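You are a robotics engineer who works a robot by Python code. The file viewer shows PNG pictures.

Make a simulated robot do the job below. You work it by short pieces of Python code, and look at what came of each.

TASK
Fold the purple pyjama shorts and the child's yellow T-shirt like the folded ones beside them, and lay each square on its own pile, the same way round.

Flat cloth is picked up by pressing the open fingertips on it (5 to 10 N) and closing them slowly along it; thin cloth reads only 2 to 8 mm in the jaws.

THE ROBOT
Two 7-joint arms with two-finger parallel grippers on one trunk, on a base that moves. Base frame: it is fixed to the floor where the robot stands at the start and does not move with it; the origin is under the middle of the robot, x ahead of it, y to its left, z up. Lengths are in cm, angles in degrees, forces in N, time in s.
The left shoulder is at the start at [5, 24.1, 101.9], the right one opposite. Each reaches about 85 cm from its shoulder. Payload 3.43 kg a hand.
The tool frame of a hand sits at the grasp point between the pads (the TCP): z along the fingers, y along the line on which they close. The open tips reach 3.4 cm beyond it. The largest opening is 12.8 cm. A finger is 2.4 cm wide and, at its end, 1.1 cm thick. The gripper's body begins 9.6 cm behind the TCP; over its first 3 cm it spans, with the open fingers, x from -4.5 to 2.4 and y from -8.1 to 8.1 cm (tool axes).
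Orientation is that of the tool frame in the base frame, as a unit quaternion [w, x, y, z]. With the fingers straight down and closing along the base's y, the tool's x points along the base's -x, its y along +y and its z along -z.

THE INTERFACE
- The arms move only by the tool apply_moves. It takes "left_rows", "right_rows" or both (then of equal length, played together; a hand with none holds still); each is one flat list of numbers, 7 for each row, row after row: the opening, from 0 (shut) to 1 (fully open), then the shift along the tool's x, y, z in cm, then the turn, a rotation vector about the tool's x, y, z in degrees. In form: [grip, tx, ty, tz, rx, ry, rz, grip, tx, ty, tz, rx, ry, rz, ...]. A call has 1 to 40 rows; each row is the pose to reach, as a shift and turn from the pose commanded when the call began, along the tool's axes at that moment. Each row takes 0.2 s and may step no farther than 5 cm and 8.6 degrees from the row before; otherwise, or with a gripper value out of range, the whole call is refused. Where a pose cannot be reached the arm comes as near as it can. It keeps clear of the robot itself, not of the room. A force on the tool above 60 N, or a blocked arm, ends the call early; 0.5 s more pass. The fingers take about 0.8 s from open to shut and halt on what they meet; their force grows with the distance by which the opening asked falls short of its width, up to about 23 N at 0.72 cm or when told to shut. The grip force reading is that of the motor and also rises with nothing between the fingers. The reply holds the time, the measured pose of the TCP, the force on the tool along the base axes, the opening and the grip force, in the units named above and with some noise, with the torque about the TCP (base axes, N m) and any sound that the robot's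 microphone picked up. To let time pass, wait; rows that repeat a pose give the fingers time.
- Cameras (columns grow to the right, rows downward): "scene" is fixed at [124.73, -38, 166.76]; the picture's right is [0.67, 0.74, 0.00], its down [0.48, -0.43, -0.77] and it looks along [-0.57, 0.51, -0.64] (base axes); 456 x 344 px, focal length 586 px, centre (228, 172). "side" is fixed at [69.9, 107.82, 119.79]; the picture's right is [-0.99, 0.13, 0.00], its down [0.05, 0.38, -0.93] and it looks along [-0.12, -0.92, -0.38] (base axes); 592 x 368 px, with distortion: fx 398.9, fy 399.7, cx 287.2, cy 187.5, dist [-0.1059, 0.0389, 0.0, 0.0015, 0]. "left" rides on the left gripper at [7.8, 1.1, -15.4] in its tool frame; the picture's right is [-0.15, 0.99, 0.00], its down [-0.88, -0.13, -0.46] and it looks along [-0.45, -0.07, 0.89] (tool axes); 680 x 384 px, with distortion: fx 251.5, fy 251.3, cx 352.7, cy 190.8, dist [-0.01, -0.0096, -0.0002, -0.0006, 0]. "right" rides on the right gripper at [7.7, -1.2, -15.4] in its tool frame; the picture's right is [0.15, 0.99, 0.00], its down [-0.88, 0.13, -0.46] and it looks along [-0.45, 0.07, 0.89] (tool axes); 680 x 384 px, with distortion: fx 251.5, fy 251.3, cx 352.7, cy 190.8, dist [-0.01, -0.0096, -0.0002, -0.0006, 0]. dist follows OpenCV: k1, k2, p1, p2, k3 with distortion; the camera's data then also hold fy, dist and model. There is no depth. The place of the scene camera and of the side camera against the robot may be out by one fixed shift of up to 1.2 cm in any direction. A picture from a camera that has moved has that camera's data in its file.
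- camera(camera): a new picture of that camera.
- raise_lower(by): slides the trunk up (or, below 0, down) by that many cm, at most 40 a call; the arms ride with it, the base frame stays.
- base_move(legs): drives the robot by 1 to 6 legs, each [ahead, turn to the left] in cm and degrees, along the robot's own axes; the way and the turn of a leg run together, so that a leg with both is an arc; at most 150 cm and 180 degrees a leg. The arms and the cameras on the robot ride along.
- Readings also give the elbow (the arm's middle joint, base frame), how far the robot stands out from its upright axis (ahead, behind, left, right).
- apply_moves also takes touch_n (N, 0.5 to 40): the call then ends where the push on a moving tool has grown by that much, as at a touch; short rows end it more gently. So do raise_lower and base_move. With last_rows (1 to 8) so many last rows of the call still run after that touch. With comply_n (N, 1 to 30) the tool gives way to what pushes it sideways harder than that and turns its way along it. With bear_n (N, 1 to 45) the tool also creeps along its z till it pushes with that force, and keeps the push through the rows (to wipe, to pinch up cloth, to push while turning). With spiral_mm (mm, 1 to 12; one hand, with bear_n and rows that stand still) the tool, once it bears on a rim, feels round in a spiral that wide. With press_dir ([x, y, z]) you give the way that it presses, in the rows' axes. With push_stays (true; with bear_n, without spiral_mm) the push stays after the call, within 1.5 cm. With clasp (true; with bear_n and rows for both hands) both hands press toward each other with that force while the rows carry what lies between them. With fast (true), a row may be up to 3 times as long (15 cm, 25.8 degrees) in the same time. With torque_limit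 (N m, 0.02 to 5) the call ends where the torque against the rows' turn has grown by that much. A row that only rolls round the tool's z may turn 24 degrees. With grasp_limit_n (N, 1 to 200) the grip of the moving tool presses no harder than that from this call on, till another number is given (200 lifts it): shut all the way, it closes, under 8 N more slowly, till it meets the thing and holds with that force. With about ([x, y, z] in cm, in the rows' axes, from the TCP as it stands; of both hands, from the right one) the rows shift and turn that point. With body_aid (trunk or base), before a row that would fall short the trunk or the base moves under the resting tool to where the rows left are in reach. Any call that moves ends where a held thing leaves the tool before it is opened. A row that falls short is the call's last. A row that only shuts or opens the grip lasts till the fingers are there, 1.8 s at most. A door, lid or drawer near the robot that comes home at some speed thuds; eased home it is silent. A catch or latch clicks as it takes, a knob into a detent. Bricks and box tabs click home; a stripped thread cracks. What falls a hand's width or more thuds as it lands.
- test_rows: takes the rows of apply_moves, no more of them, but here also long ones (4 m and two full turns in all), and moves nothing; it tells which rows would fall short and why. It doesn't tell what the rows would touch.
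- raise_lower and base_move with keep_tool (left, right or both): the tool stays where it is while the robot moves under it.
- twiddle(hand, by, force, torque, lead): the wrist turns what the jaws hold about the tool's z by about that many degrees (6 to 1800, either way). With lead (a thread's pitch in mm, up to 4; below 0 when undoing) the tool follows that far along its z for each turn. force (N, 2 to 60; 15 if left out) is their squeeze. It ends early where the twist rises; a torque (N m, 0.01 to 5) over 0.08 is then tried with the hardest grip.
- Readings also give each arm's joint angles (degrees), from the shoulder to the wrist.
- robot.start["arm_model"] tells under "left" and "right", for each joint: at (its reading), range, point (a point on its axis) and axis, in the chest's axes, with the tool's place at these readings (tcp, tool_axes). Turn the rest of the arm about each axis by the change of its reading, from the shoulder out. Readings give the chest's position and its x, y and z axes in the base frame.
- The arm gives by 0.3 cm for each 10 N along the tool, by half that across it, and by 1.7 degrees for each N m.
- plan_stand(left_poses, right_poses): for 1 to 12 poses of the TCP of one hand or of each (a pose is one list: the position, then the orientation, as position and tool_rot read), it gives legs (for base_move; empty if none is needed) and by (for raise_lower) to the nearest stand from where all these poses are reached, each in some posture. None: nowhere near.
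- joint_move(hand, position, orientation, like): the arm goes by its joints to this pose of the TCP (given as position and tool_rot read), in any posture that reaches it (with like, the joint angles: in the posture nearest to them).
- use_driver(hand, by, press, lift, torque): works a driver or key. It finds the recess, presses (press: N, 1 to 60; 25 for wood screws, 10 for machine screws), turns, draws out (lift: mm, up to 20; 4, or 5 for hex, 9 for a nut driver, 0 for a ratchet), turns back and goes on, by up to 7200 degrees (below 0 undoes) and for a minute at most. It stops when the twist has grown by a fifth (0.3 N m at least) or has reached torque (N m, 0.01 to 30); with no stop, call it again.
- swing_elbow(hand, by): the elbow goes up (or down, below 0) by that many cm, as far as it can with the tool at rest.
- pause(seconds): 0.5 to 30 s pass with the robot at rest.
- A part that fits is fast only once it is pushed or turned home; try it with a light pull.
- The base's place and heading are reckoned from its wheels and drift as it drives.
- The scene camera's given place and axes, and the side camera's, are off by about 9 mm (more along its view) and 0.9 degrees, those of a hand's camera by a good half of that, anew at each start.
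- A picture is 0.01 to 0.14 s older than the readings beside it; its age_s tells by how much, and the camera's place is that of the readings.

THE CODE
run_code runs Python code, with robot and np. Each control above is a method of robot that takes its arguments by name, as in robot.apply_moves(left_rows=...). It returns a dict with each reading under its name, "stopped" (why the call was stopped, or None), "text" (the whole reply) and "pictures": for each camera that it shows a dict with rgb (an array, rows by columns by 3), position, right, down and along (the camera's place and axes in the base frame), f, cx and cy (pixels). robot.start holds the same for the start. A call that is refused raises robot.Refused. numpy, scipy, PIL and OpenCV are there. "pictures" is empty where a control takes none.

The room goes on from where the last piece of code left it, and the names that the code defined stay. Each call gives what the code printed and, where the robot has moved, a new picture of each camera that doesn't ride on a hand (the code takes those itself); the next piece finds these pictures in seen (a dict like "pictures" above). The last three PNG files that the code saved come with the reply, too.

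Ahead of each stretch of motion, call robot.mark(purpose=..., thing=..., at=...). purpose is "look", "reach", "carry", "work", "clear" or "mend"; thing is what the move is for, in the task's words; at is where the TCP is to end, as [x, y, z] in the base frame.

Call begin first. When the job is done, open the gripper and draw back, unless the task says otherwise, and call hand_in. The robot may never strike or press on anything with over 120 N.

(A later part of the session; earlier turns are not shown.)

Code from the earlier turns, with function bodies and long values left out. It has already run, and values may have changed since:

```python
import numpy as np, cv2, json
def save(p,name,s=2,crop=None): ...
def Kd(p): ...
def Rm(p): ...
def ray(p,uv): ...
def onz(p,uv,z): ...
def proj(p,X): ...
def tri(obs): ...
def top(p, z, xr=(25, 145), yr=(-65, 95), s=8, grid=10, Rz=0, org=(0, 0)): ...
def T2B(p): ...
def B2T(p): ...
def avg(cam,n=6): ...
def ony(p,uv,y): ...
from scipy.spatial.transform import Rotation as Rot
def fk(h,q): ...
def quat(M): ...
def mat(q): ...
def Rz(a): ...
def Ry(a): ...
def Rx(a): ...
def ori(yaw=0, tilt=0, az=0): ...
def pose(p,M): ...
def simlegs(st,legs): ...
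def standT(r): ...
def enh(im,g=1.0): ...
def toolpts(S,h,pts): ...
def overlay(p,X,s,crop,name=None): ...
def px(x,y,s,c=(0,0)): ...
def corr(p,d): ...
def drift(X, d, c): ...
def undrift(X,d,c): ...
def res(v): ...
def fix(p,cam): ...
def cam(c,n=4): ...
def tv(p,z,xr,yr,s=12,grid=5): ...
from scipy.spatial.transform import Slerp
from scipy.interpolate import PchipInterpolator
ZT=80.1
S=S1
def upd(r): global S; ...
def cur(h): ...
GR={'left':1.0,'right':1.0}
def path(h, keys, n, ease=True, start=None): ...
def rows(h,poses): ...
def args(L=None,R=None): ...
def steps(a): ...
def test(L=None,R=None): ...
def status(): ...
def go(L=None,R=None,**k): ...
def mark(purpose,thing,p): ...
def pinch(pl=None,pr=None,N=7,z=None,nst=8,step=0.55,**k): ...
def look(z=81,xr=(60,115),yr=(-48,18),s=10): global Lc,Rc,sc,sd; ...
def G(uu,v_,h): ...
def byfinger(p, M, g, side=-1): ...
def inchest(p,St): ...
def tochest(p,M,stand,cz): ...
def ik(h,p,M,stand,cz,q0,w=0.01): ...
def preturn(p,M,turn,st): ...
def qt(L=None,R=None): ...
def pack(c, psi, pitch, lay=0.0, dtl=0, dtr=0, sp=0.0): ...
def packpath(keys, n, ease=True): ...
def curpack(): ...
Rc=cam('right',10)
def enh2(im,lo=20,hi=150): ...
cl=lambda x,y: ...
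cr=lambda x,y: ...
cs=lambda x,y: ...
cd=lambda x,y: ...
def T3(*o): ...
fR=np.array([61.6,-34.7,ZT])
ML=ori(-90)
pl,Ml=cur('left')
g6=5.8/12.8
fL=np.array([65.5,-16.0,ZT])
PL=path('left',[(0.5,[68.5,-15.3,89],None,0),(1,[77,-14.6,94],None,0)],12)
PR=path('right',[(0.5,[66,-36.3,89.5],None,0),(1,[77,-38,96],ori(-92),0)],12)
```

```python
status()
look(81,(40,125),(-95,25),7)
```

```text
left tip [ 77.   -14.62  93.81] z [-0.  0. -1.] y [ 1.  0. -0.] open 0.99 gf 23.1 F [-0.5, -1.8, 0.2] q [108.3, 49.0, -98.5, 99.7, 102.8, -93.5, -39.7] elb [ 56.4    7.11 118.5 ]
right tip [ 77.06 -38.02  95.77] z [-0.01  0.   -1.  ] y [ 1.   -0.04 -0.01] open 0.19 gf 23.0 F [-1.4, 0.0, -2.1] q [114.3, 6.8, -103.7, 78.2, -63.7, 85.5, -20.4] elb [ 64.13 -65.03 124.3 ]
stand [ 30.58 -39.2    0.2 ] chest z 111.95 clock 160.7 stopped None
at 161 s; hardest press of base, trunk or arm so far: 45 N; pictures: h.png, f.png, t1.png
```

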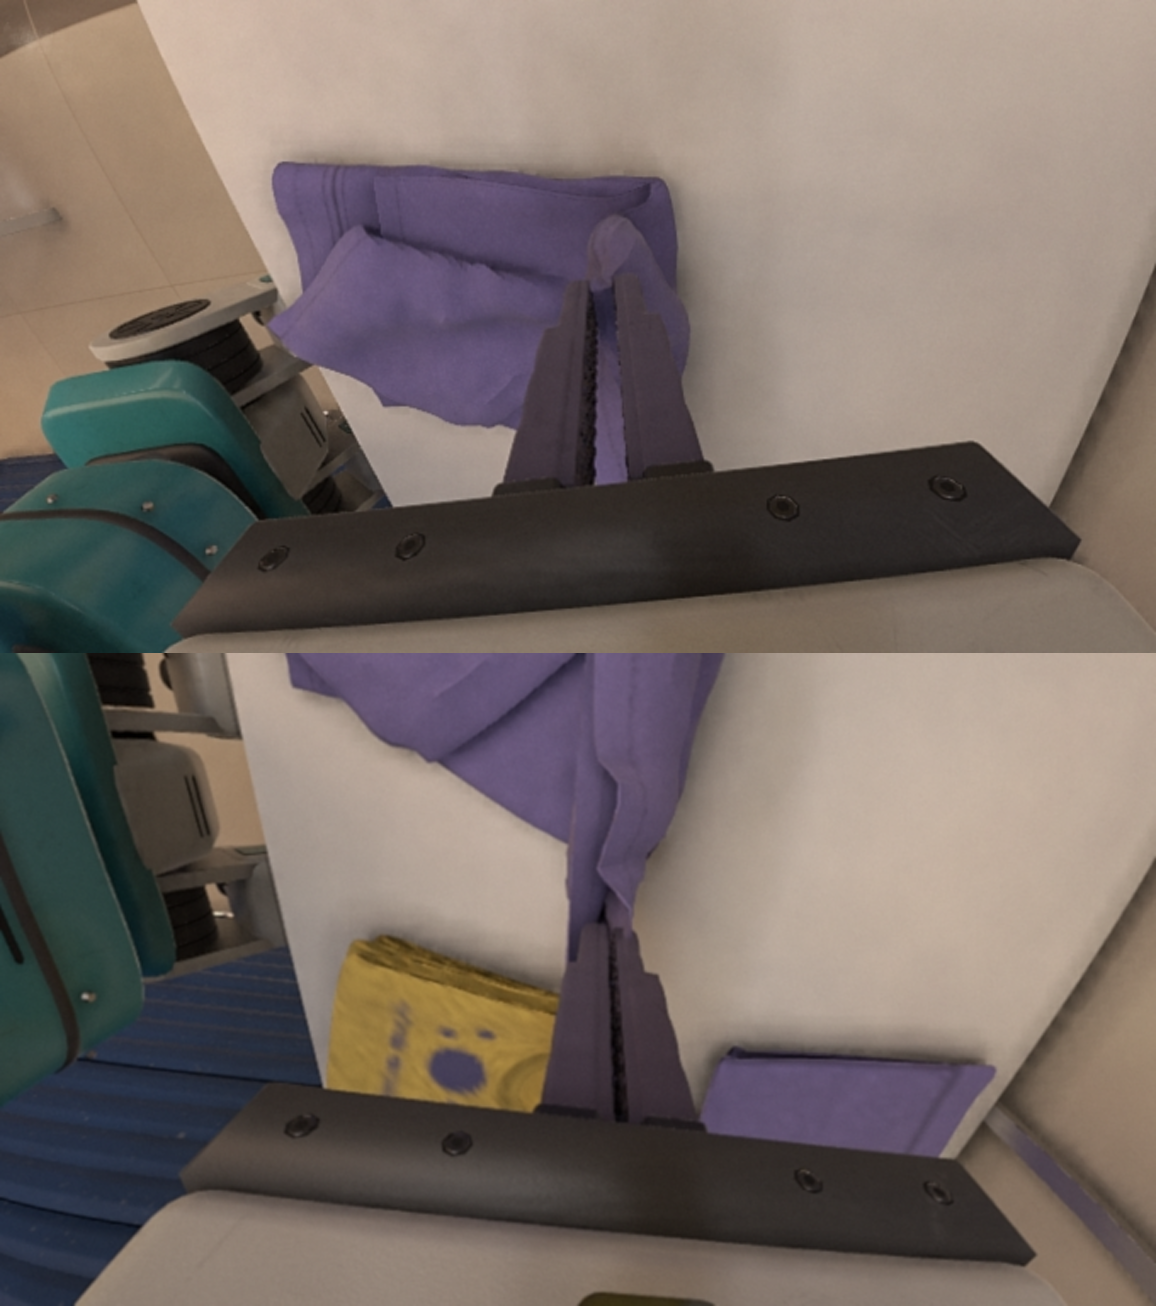

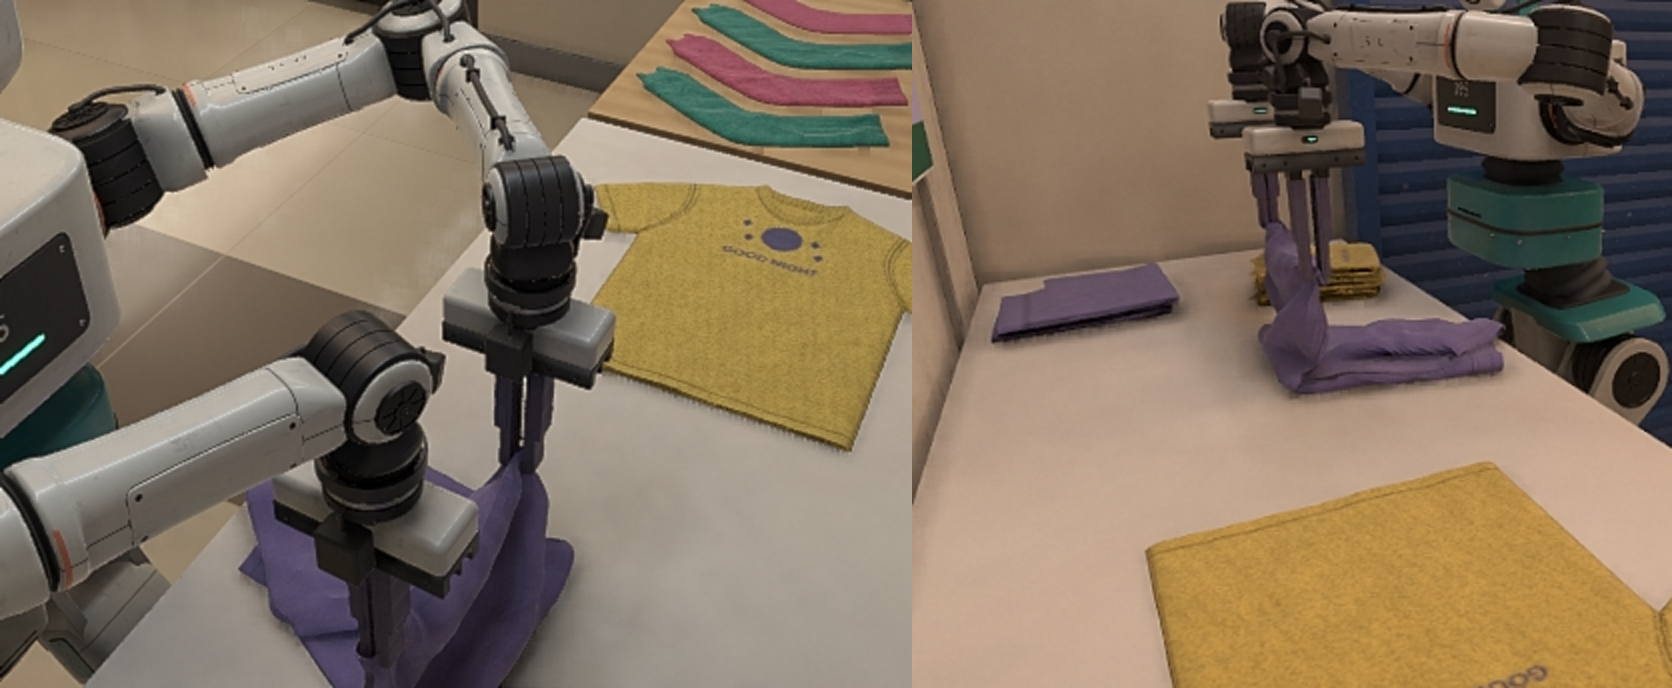

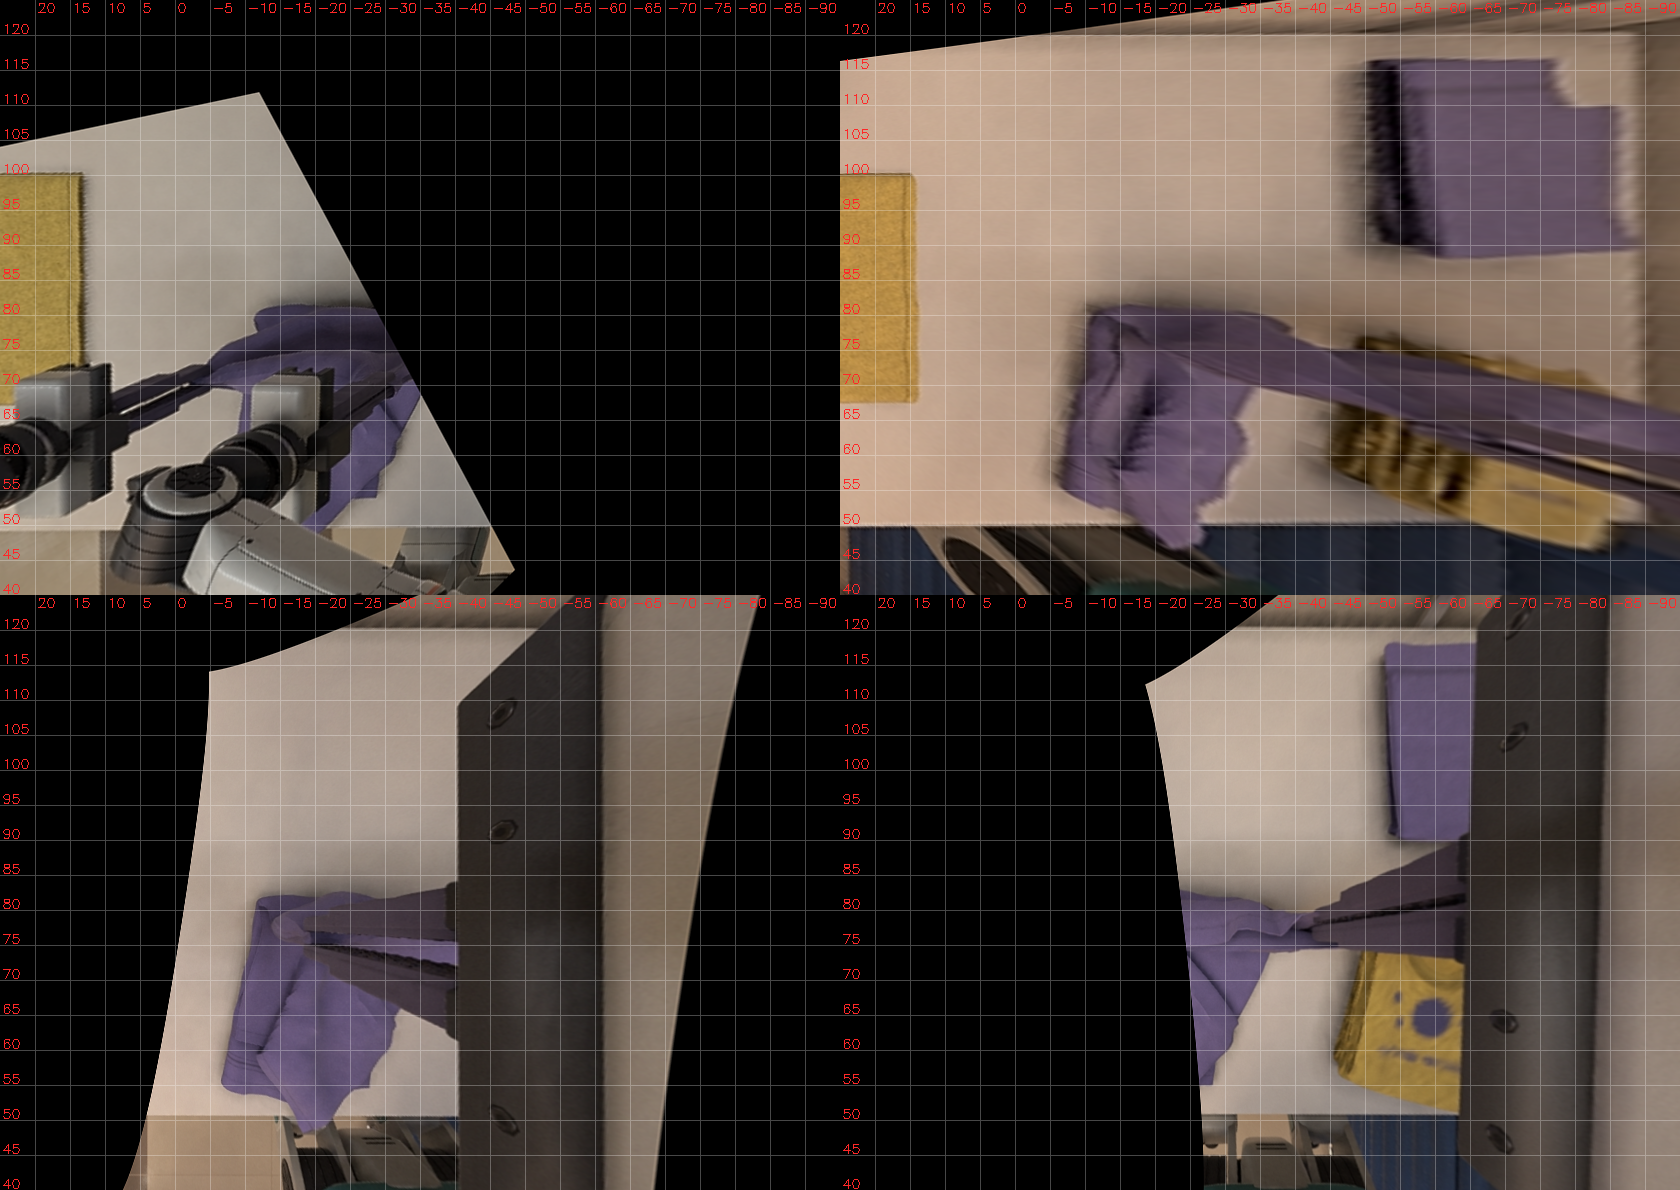

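```python
print(GR)
ML=ori(-90,22,0);MR=ori(-90,33,12)
PL=path('left',[(.5,(87.5,-14.5,91.3),None,None),(1,(95.8,-14.3,82.6),ML,None)],12)
PR=path('right',[(.5,(88.5,-38.4,93.0),None,None),(1,(98.2,-38.9,82.6),MR,None)],12)
# interpolate orientation over whole path
def reori(P,M0,M1,a=0,b=1):
    n=len(P);s=Slerp([0,1],Rot.from_matrix([M0,M1]));out=[]
    for i,(p,M,g) in enumerate(P):
        u_=np.clip(((i+1)/n-a)/(b-a),0,1);out.append((p,s(u_).as_matrix(),g))
    return out
PL=reori(PL,cur('left')[1],ML);PR=reori(PR,cur('right')[1],MR)
# release and sweep
def sweep(P,g,dx,zf,n=8,dy=0,rise=4):
    p,M,_=P[-1];side=-1 if M[0,1]>0 else 1
    f0=np.array(p,float);f0[2]=zf;out=[]
    for i in range(4):
        gi=g*(i+1)/4;out.append((byfinger(f0+[0.2*(i+1),0,0],M,gi,side),M,gi))
    for i in range(n):
        u_=(i+1)/n
        out.append((byfinger(f0+[0.8+dx*u_,dy*u_,rise*max(0,u_-.7)/.3*0.3],M,g,side),M,g))
    return out
SL=sweep(PL,0.4,7.5,82.3);SR=sweep(PR,0.4,5.5,82.4)
test(PL+SL,PR+SR)
```

```text
{'left': 0.0, 'right': 0.0}
left_rows max step 2.22 1.8
right_rows max step 2.65 2.8
every row is in reach
at 161 s; hardest press of base, trunk or arm so far: 45 N; pictures: scene, side
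```

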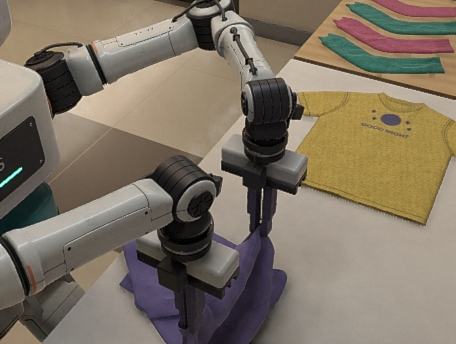

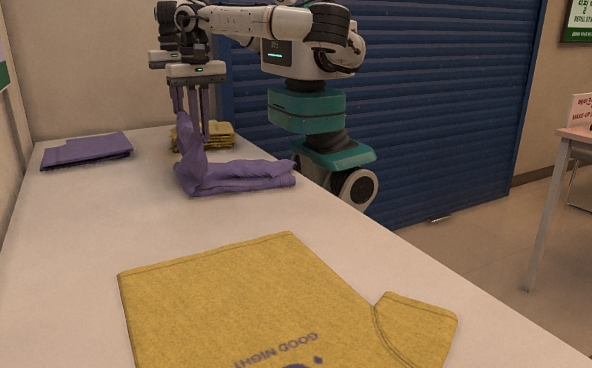

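```python
mark('work','purple pyjama shorts',(95.8,-14.3,82.6))
go(PL,PR)
look(81,(42,115),(-52,5),11)
```

```text
["left joints allow a turn about the tool's z of: [120.0, -220.0]", "right joints allow a turn about the tool's z of: [220.0, -150.0]", 'hardest press of base, trunk or arm so far: 45 N', 'stops so far: 2']
left tip [ 95.81 -14.52  82.58] z [ 0.37 -0.   -0.93] y [ 0.93 -0.01  0.37] open 1.02 gf 23.0 F [0.3, -1.8, 1.3] q [92.7, 37.6, -102.7, 76.6, 79.9, -62.7, -47.4] elb [ 61.29   2.38 112.7 ]
right tip [ 98.13 -38.87  82.61] z [ 0.53  0.12 -0.84] y [ 0.85 -0.03  0.53] open 0.19 gf 23.6 F [-1.9, 2.6, 1.8] q [98.8, 4.9, -119.3, 66.9, -100.2, 47.2, -17.2] elb [ 66.46 -64.16 115.7 ]
stand [ 30.58 -39.2    0.2 ] chest z 111.95 clock 163.8 stopped None
at 164 s; hardest press of base, trunk or arm so far: 45 N; pictures: scene, side, h.png, f.png, t1.png
```

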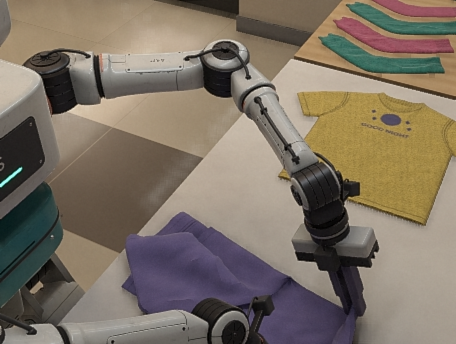

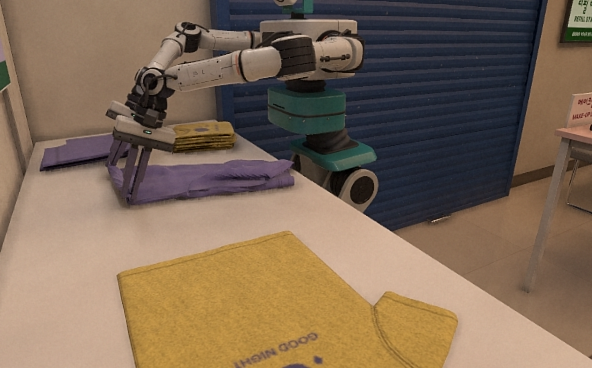

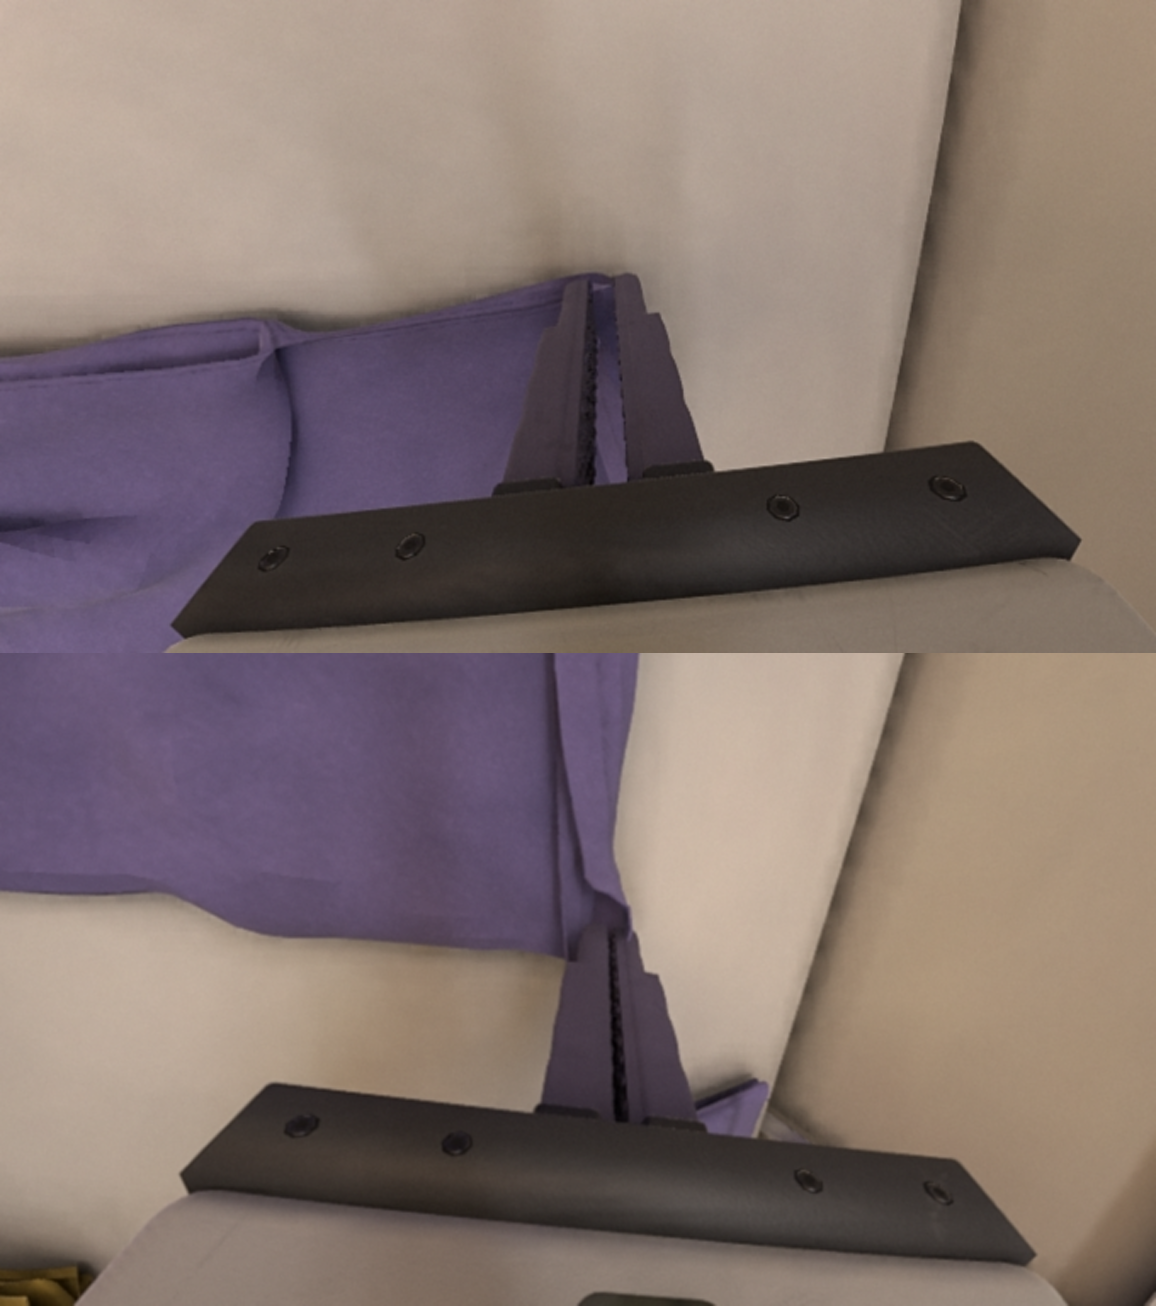

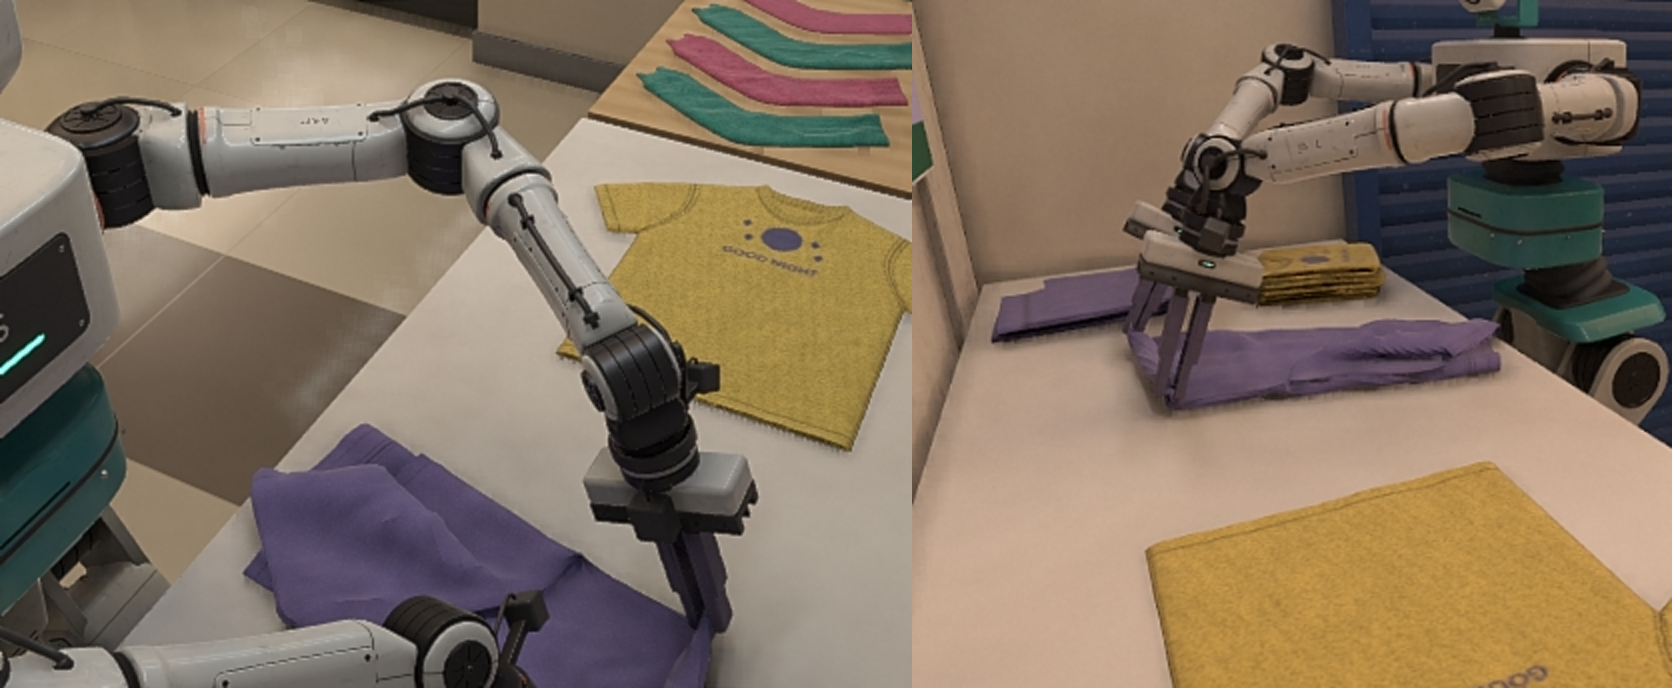

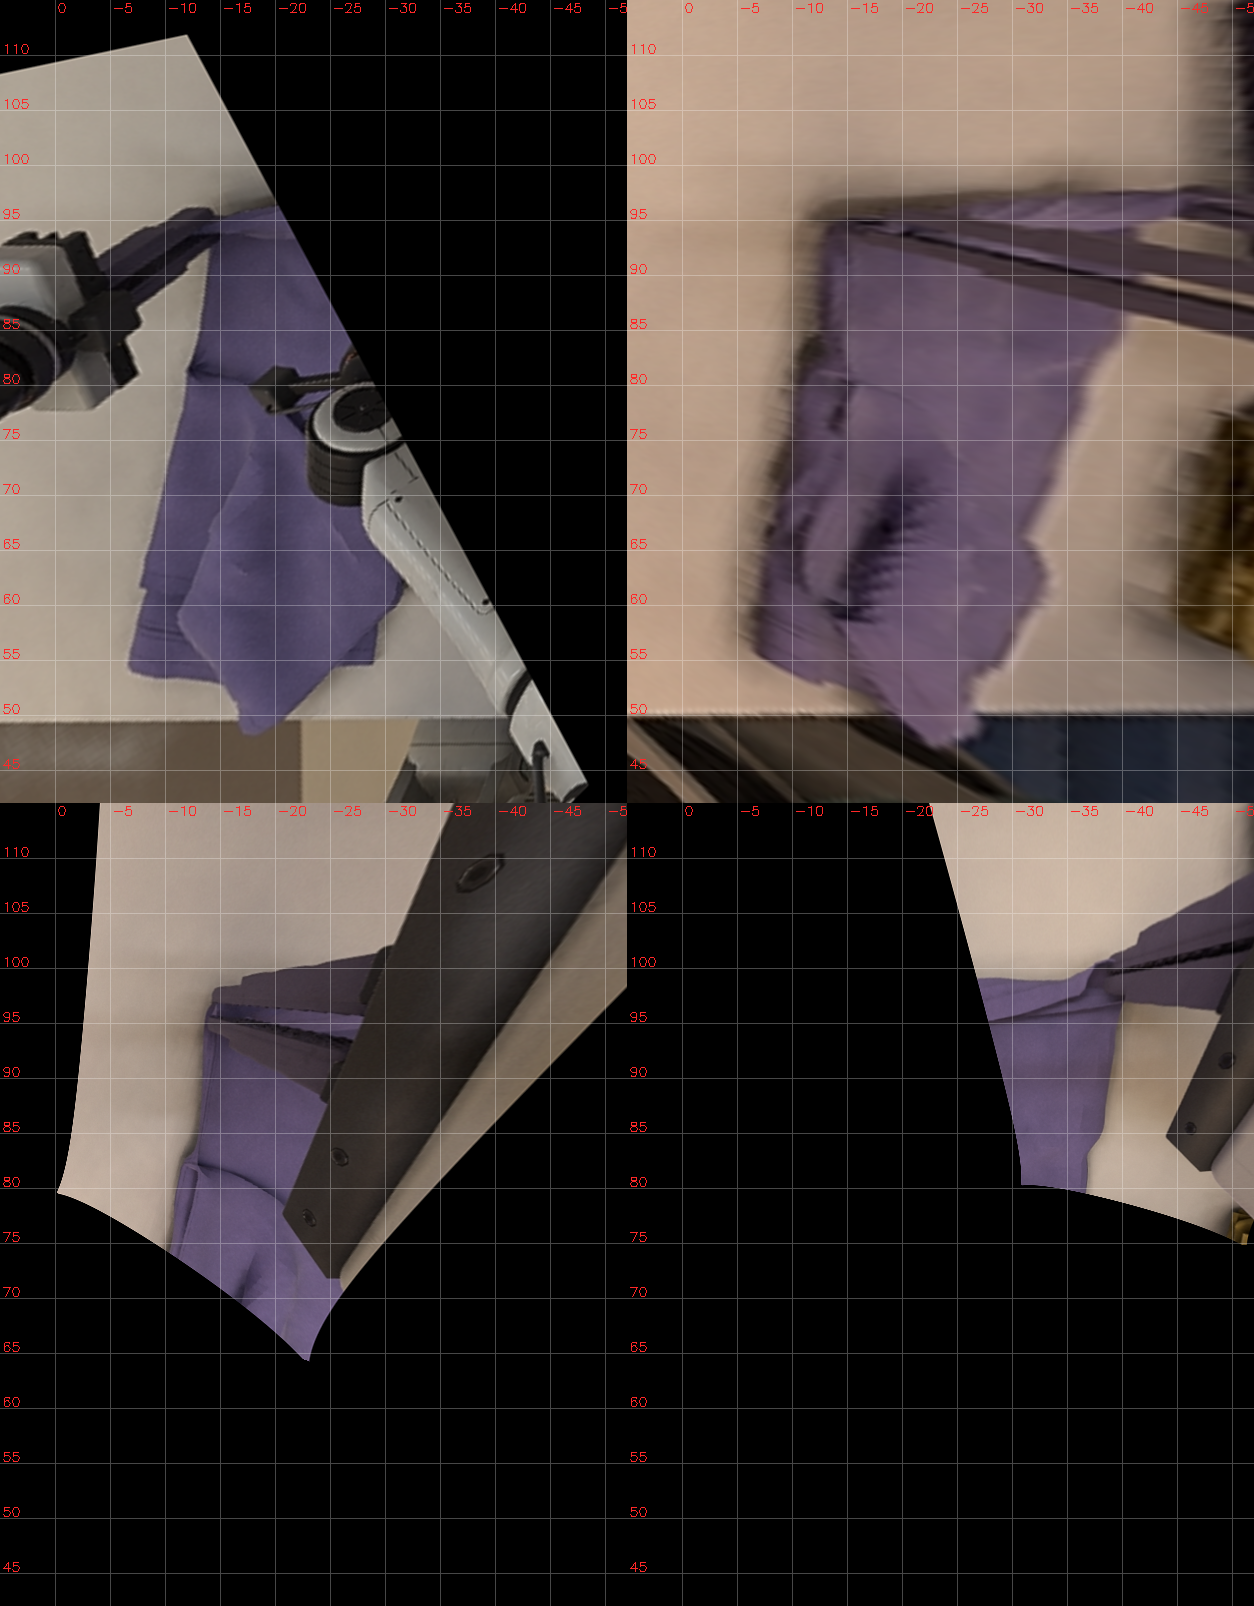

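```python
def sweep(h,g,back,dx,zf,n=9,dy=0,zo=None,rise=1.0,dirv=(1,0)):
    p,M=cur(h);d=np.array([dirv[0],dirv[1],0.]);side=-1 if M[:,1]@d>0 else 1
    lat=np.array([-d[1],d[0],0]);out=[];zo=p[2] if zo is None else zo
    g0=float(S[h+'_opening'])/12.8
    for i in range(4):
        u_=(i+1)/4;gi=g0+(g-g0)*u_;f=p-d*back*u_;f[2]=zo+(zf-zo)*max(0,u_-.5)
        out.append((byfinger(f,M,gi,side),M,gi))
    for i in range(n):
        u_=(i+1)/n;f=p+d*(-back+(dx+back)*max(0,(i+.3)/(n-.7)))+lat*dy*u_;f[2]=zf+rise*max(0,u_-.75)/.25
        out.append((byfinger(f,M,g,side),M,g))
    return out
SL=sweep('left',0.45,2.5,7.5,81.6,10);SR=sweep('right',0.45,2.8,5.5,81.6,10)
for s_ in SL: print(s_[0].round(1),round(s_[2],2))
t=test(SL,SR)
if 'every row' in t:
    mark('work','purple pyjama shorts',SL[-1][0]);go(SL,SR)
    look(81,(42,115),(-52,5),11)
```

```text
[ 96.2 -14.5  83. ] 0.17
[ 96.1 -14.5  83.2] 0.26
[ 96.1 -14.5  83.2] 0.36
[ 96.  -14.5  83.2] 0.45
[ 96.3 -14.5  82.7] 0.45
[ 97.4 -14.5  82.7] 0.45
[ 98.5 -14.5  82.7] 0.45
[ 99.5 -14.5  82.7] 0.45
[100.6 -14.5  82.7] 0.45
[101.7 -14.5  82.7] 0.45
[102.8 -14.5  82.7] 0.45
[103.8 -14.5  82.9] 0.45
[104.9 -14.5  83.3] 0.45
[106.  -14.5  83.7] 0.45
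left_rows max step 1.15 0.0
right_rows max step 0.98 0.0
every row is in reach
["left joints allow a turn about the tool's z of: [90.0, -250.0]", "right joints allow a turn about the tool's z of: [220.0, -120.0]", 'hardest press of base, trunk or arm so far: 45 N', 'stops so far: 2']
left tip [106.03 -14.38  83.7 ] z [ 0.38 -0.   -0.93] y [ 0.93 -0.01  0.38] open 5.8 gf 0.1 F [0.4, 0.3, 1.1] q [88.2, 13.0, -96.1, 25.2, 90.4, -64.0, -77.1] elb [ 66.2 -10.  110.7]
right tip [106.05 -39.04  84.13] z [ 0.53  0.11 -0.84] y [ 0.85 -0.03  0.53] open 5.74 gf 0.4 F [-0.7, 1.8, -1.6] q [89.7, -7.8, -110.4, 27.8, -87.5, 50.6, -49.0] elb [ 66.11 -57.13 111.1 ]
stand [ 30.58 -39.2    0.2 ] chest z 111.91 clock 167.5 stopped None
at 168 s; hardest press of base, trunk or arm so far: 45 N; pictures: scene, side, h.png, f.png, t1.png
```

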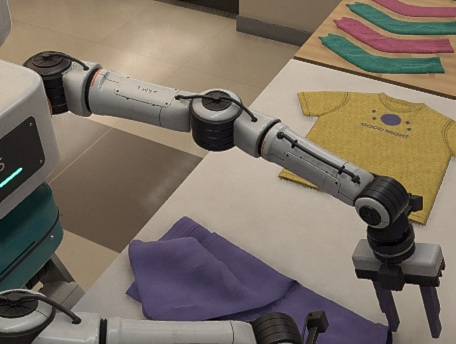

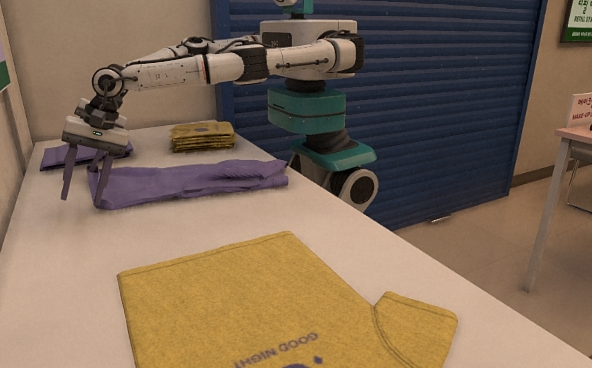

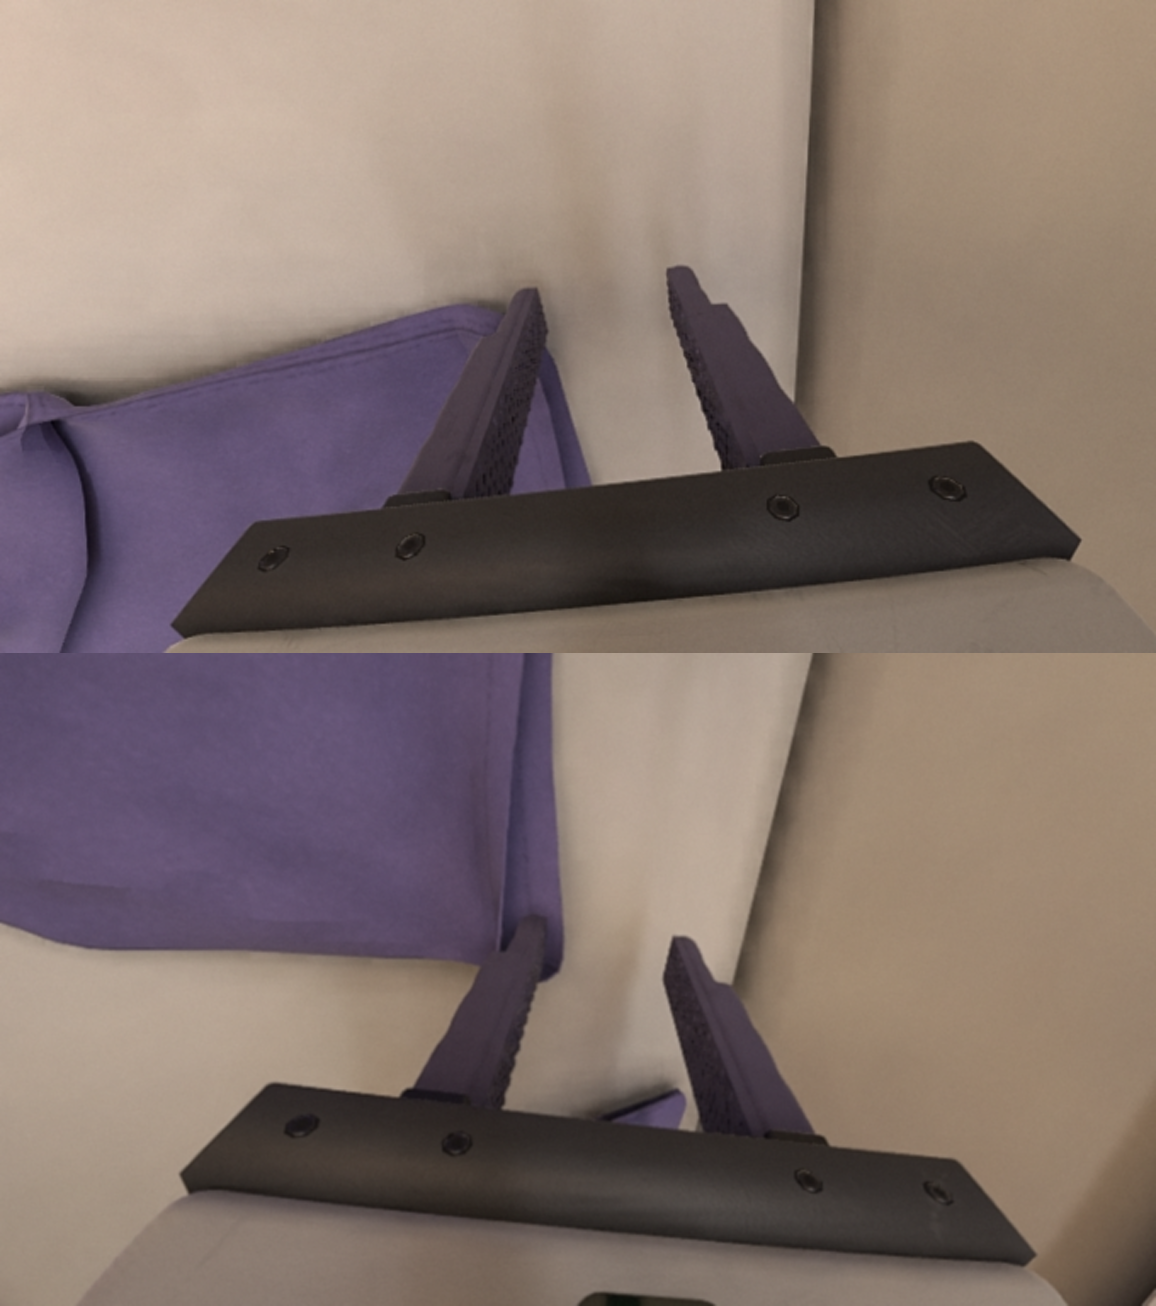

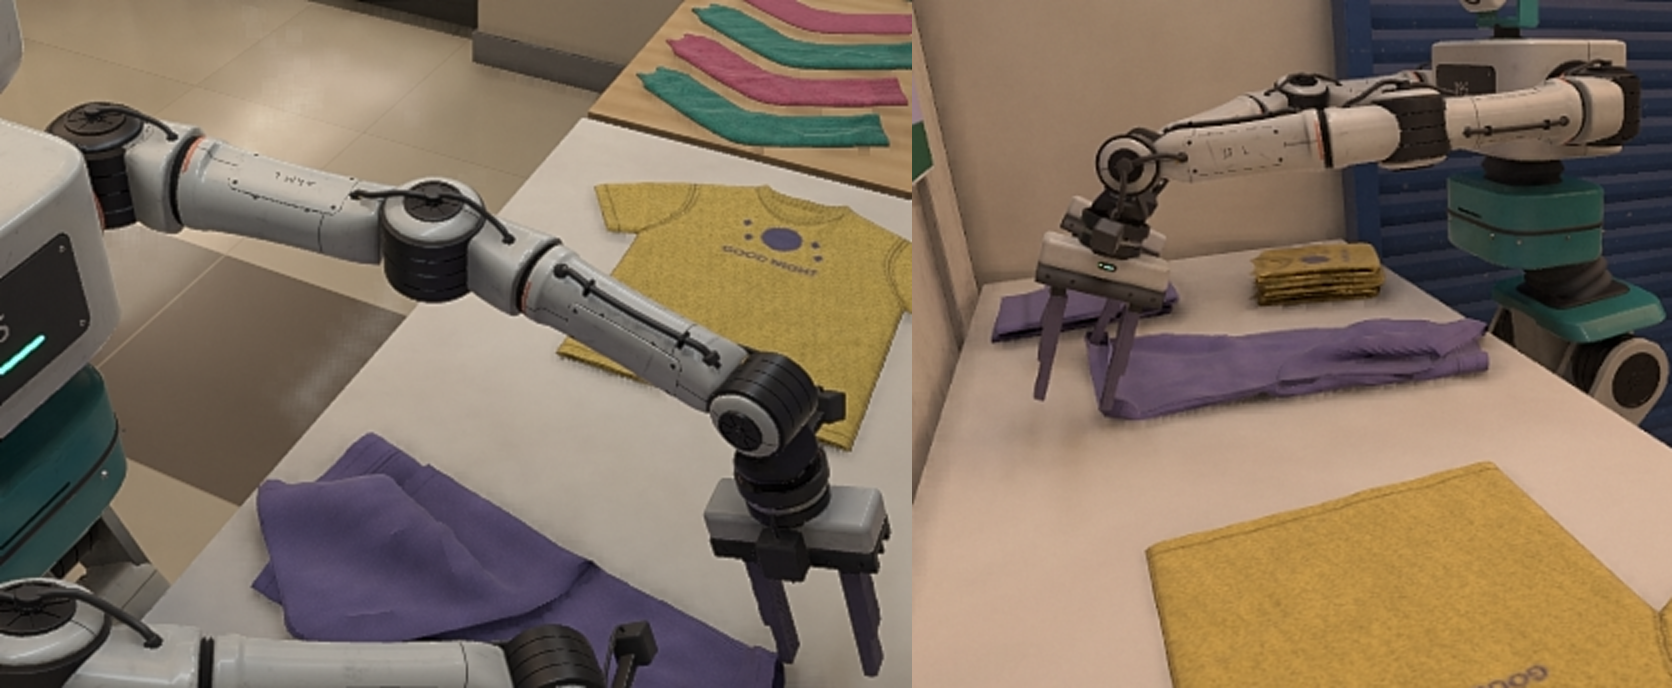

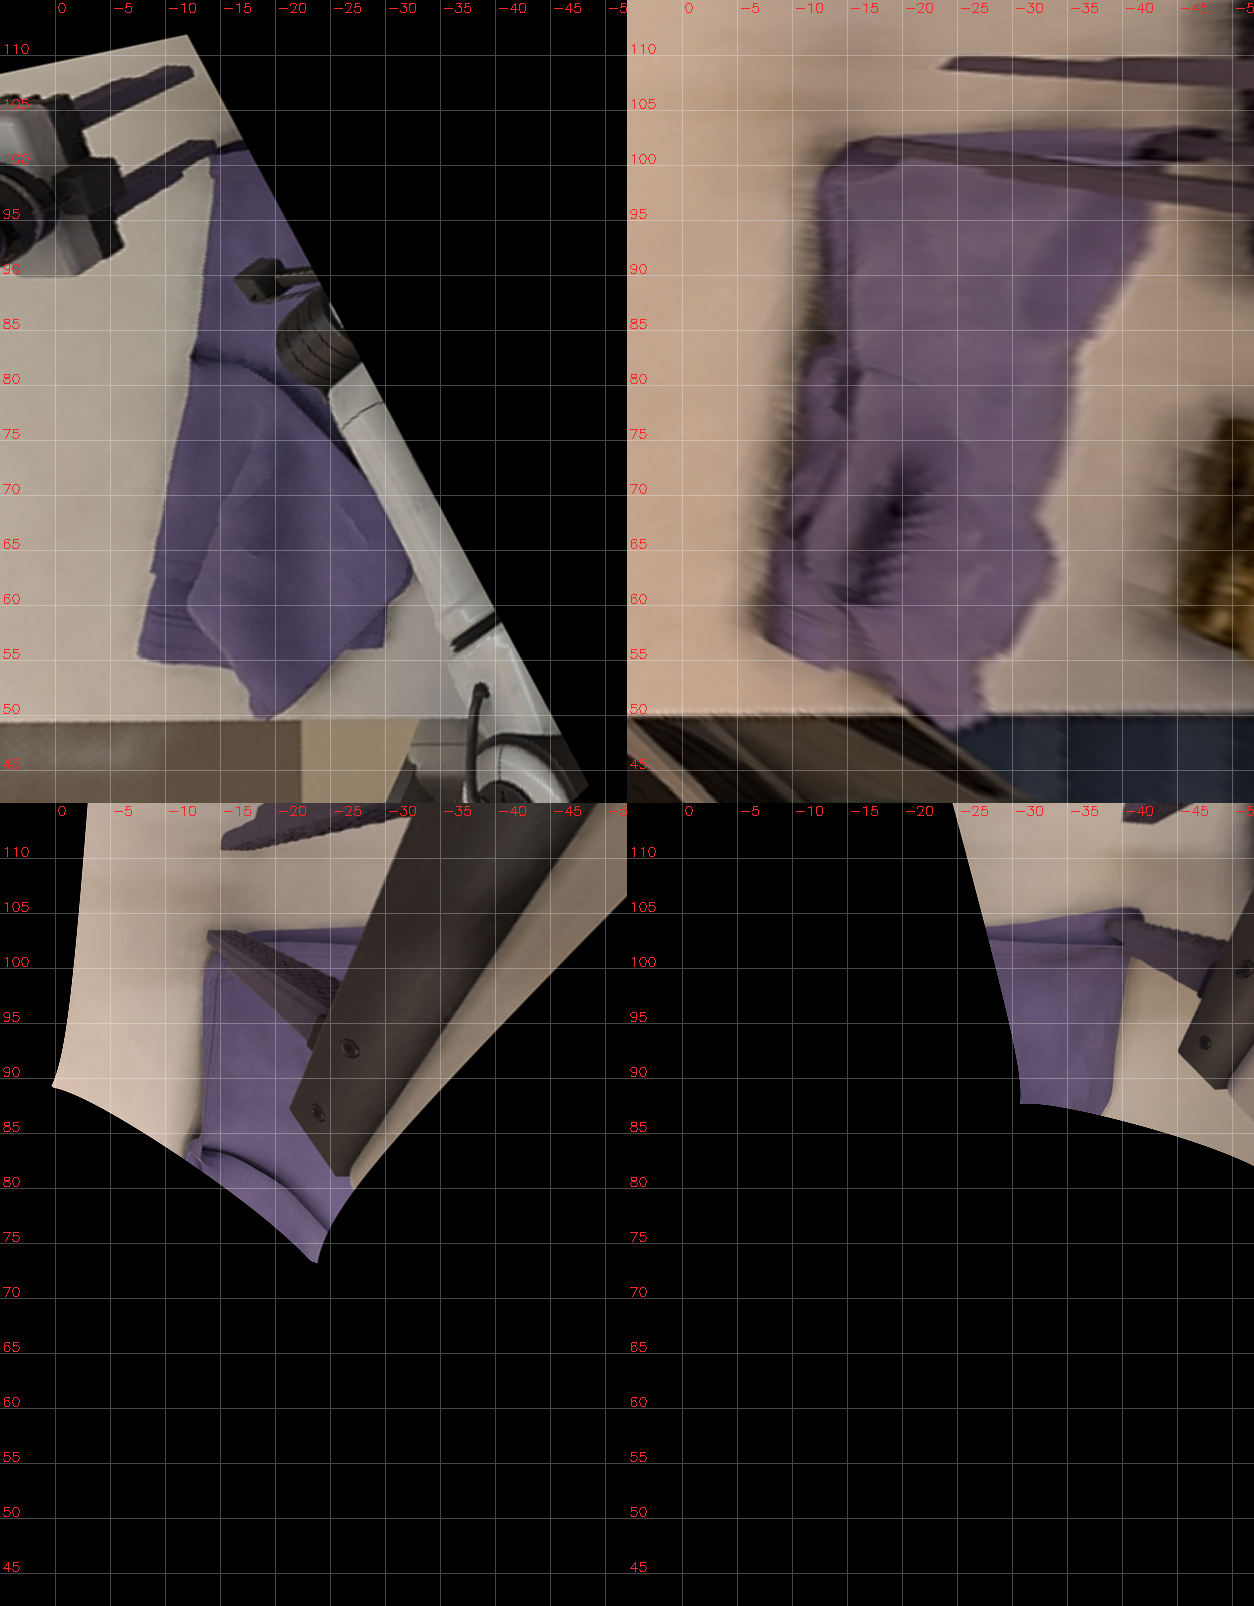

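```python
sd=cam('side',8)
save(sd,'a.png',8,(60,140,200,220))
save(Rc,'b.png',4,(220,60,440,260))
```

```text
at 168 s; hardest press of base, trunk or arm so far: 45 N; pictures: a.png, b.png
```

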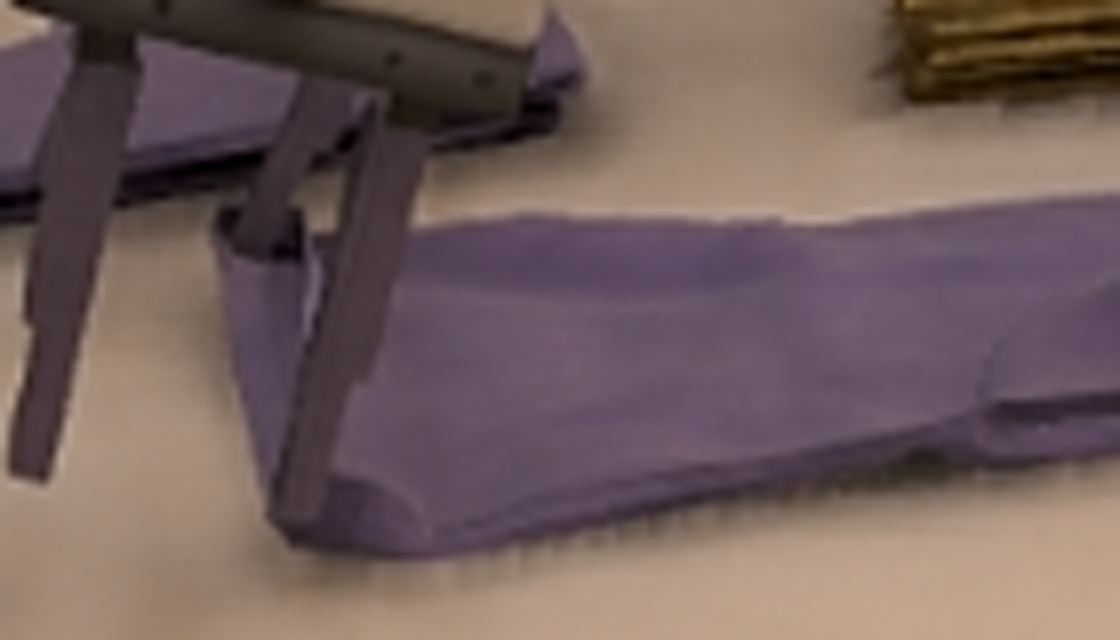

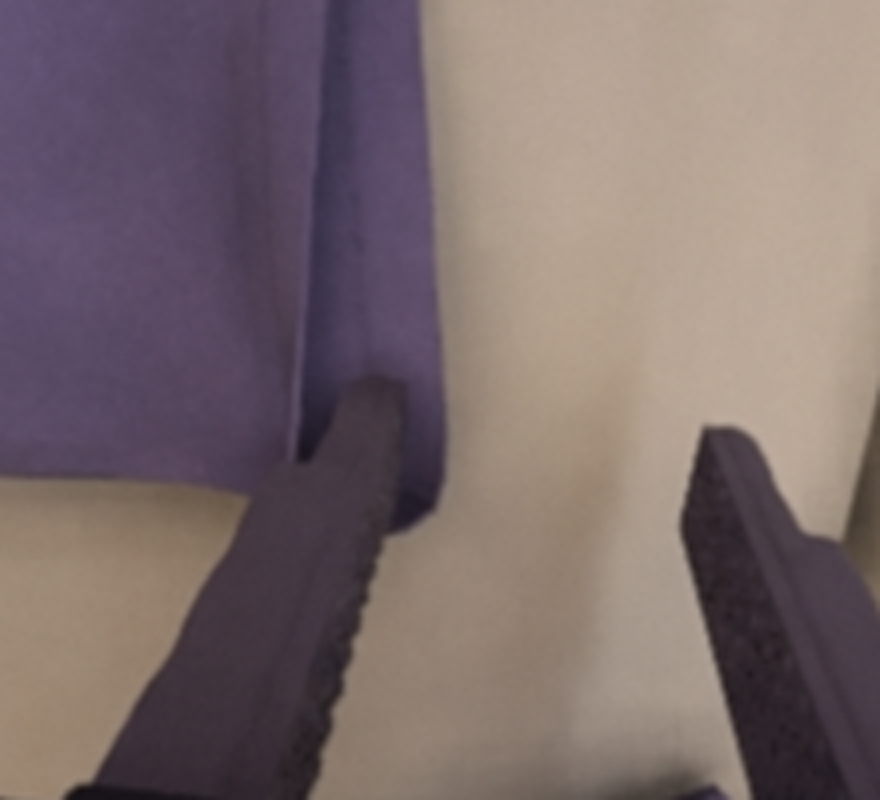

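```python
def fpos(h,side=-1):
    p,M=cur(h);return p+side*GR[h]*6.4*M[:,1]
def fpath(h,keys,n,M1,side=-1,g=None):
    f0=fpos(h,side);M0=cur(h)[1];g=GR[h] if g is None else g
    ts=[0]+[k[0] for k in keys];ps=[f0]+[f0+np.array(k[1],float) for k in keys]
    u_=np.arange(1,n+1)/n;F=PchipInterpolator(ts,np.array(ps))(u_);sl=Slerp([0,1],Rot.from_matrix([M0,M1]))
    return [(byfinger(F[i],sl(u_[i]).as_matrix(),g,side),sl(u_[i]).as_matrix(),g) for i in range(n)]
print(fpos('left'),fpos('right'))
SL=fpath('left',[(.5,(2.2,0.3,-0.5)),(1,(3.5,0.3,3.0))],7,ori(-90,35,0))
SR=fpath('right',[(.5,(2.0,0,0.5)),(1,(3.5,0,3.5))],7,ori(-90,46,12))
t=test(SL,SR)
if 'every row' in t:
    mark('work','purple pyjama shorts',SL[-1][0]);go(SL,SR)
    look(81,(42,115),(-52,5),11)
    save(sd,'f.png',8,(60,140,200,220))
```

```text
[103.37 -14.36  82.62] [103.61 -38.95  82.6 ]
left_rows max step 1.52 1.8
right_rows max step 1.18 1.9
every row is in reach
["left joints allow a turn about the tool's z of: [100.0, -230.0]", "right joints allow a turn about the tool's z of: [210.0, -140.0]", 'hardest press of base, trunk or arm so far: 45 N', 'stops so far: 2']
left tip [109.33 -14.11  87.3 ] z [ 0.57  0.   -0.82] y [0.82 0.   0.57] open 5.8 gf 0.1 F [-1.2, -0.7, 2.6] q [91.5, 21.0, -101.2, 41.9, 84.3, -51.7, -64.0] elb [ 65.19  -5.71 112.2 ]
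right tip [109.2  -39.03  88.12] z [ 0.7   0.15 -0.7 ] y [ 0.71 -0.06  0.7 ] open 5.74 gf 0.7 F [-1.7, 2.5, 0.0] q [94.6, -2.3, -117.3, 41.1, -97.8, 38.1, -31.8] elb [ 66.58 -60.27 113.4 ]
stand [ 30.58 -39.2    0.2 ] chest z 111.86 clock 169.8 stopped None
at 171 s; hardest press of base, trunk or arm so far: 45 N; pictures: scene, side, h.png, t1.png, f.png
```

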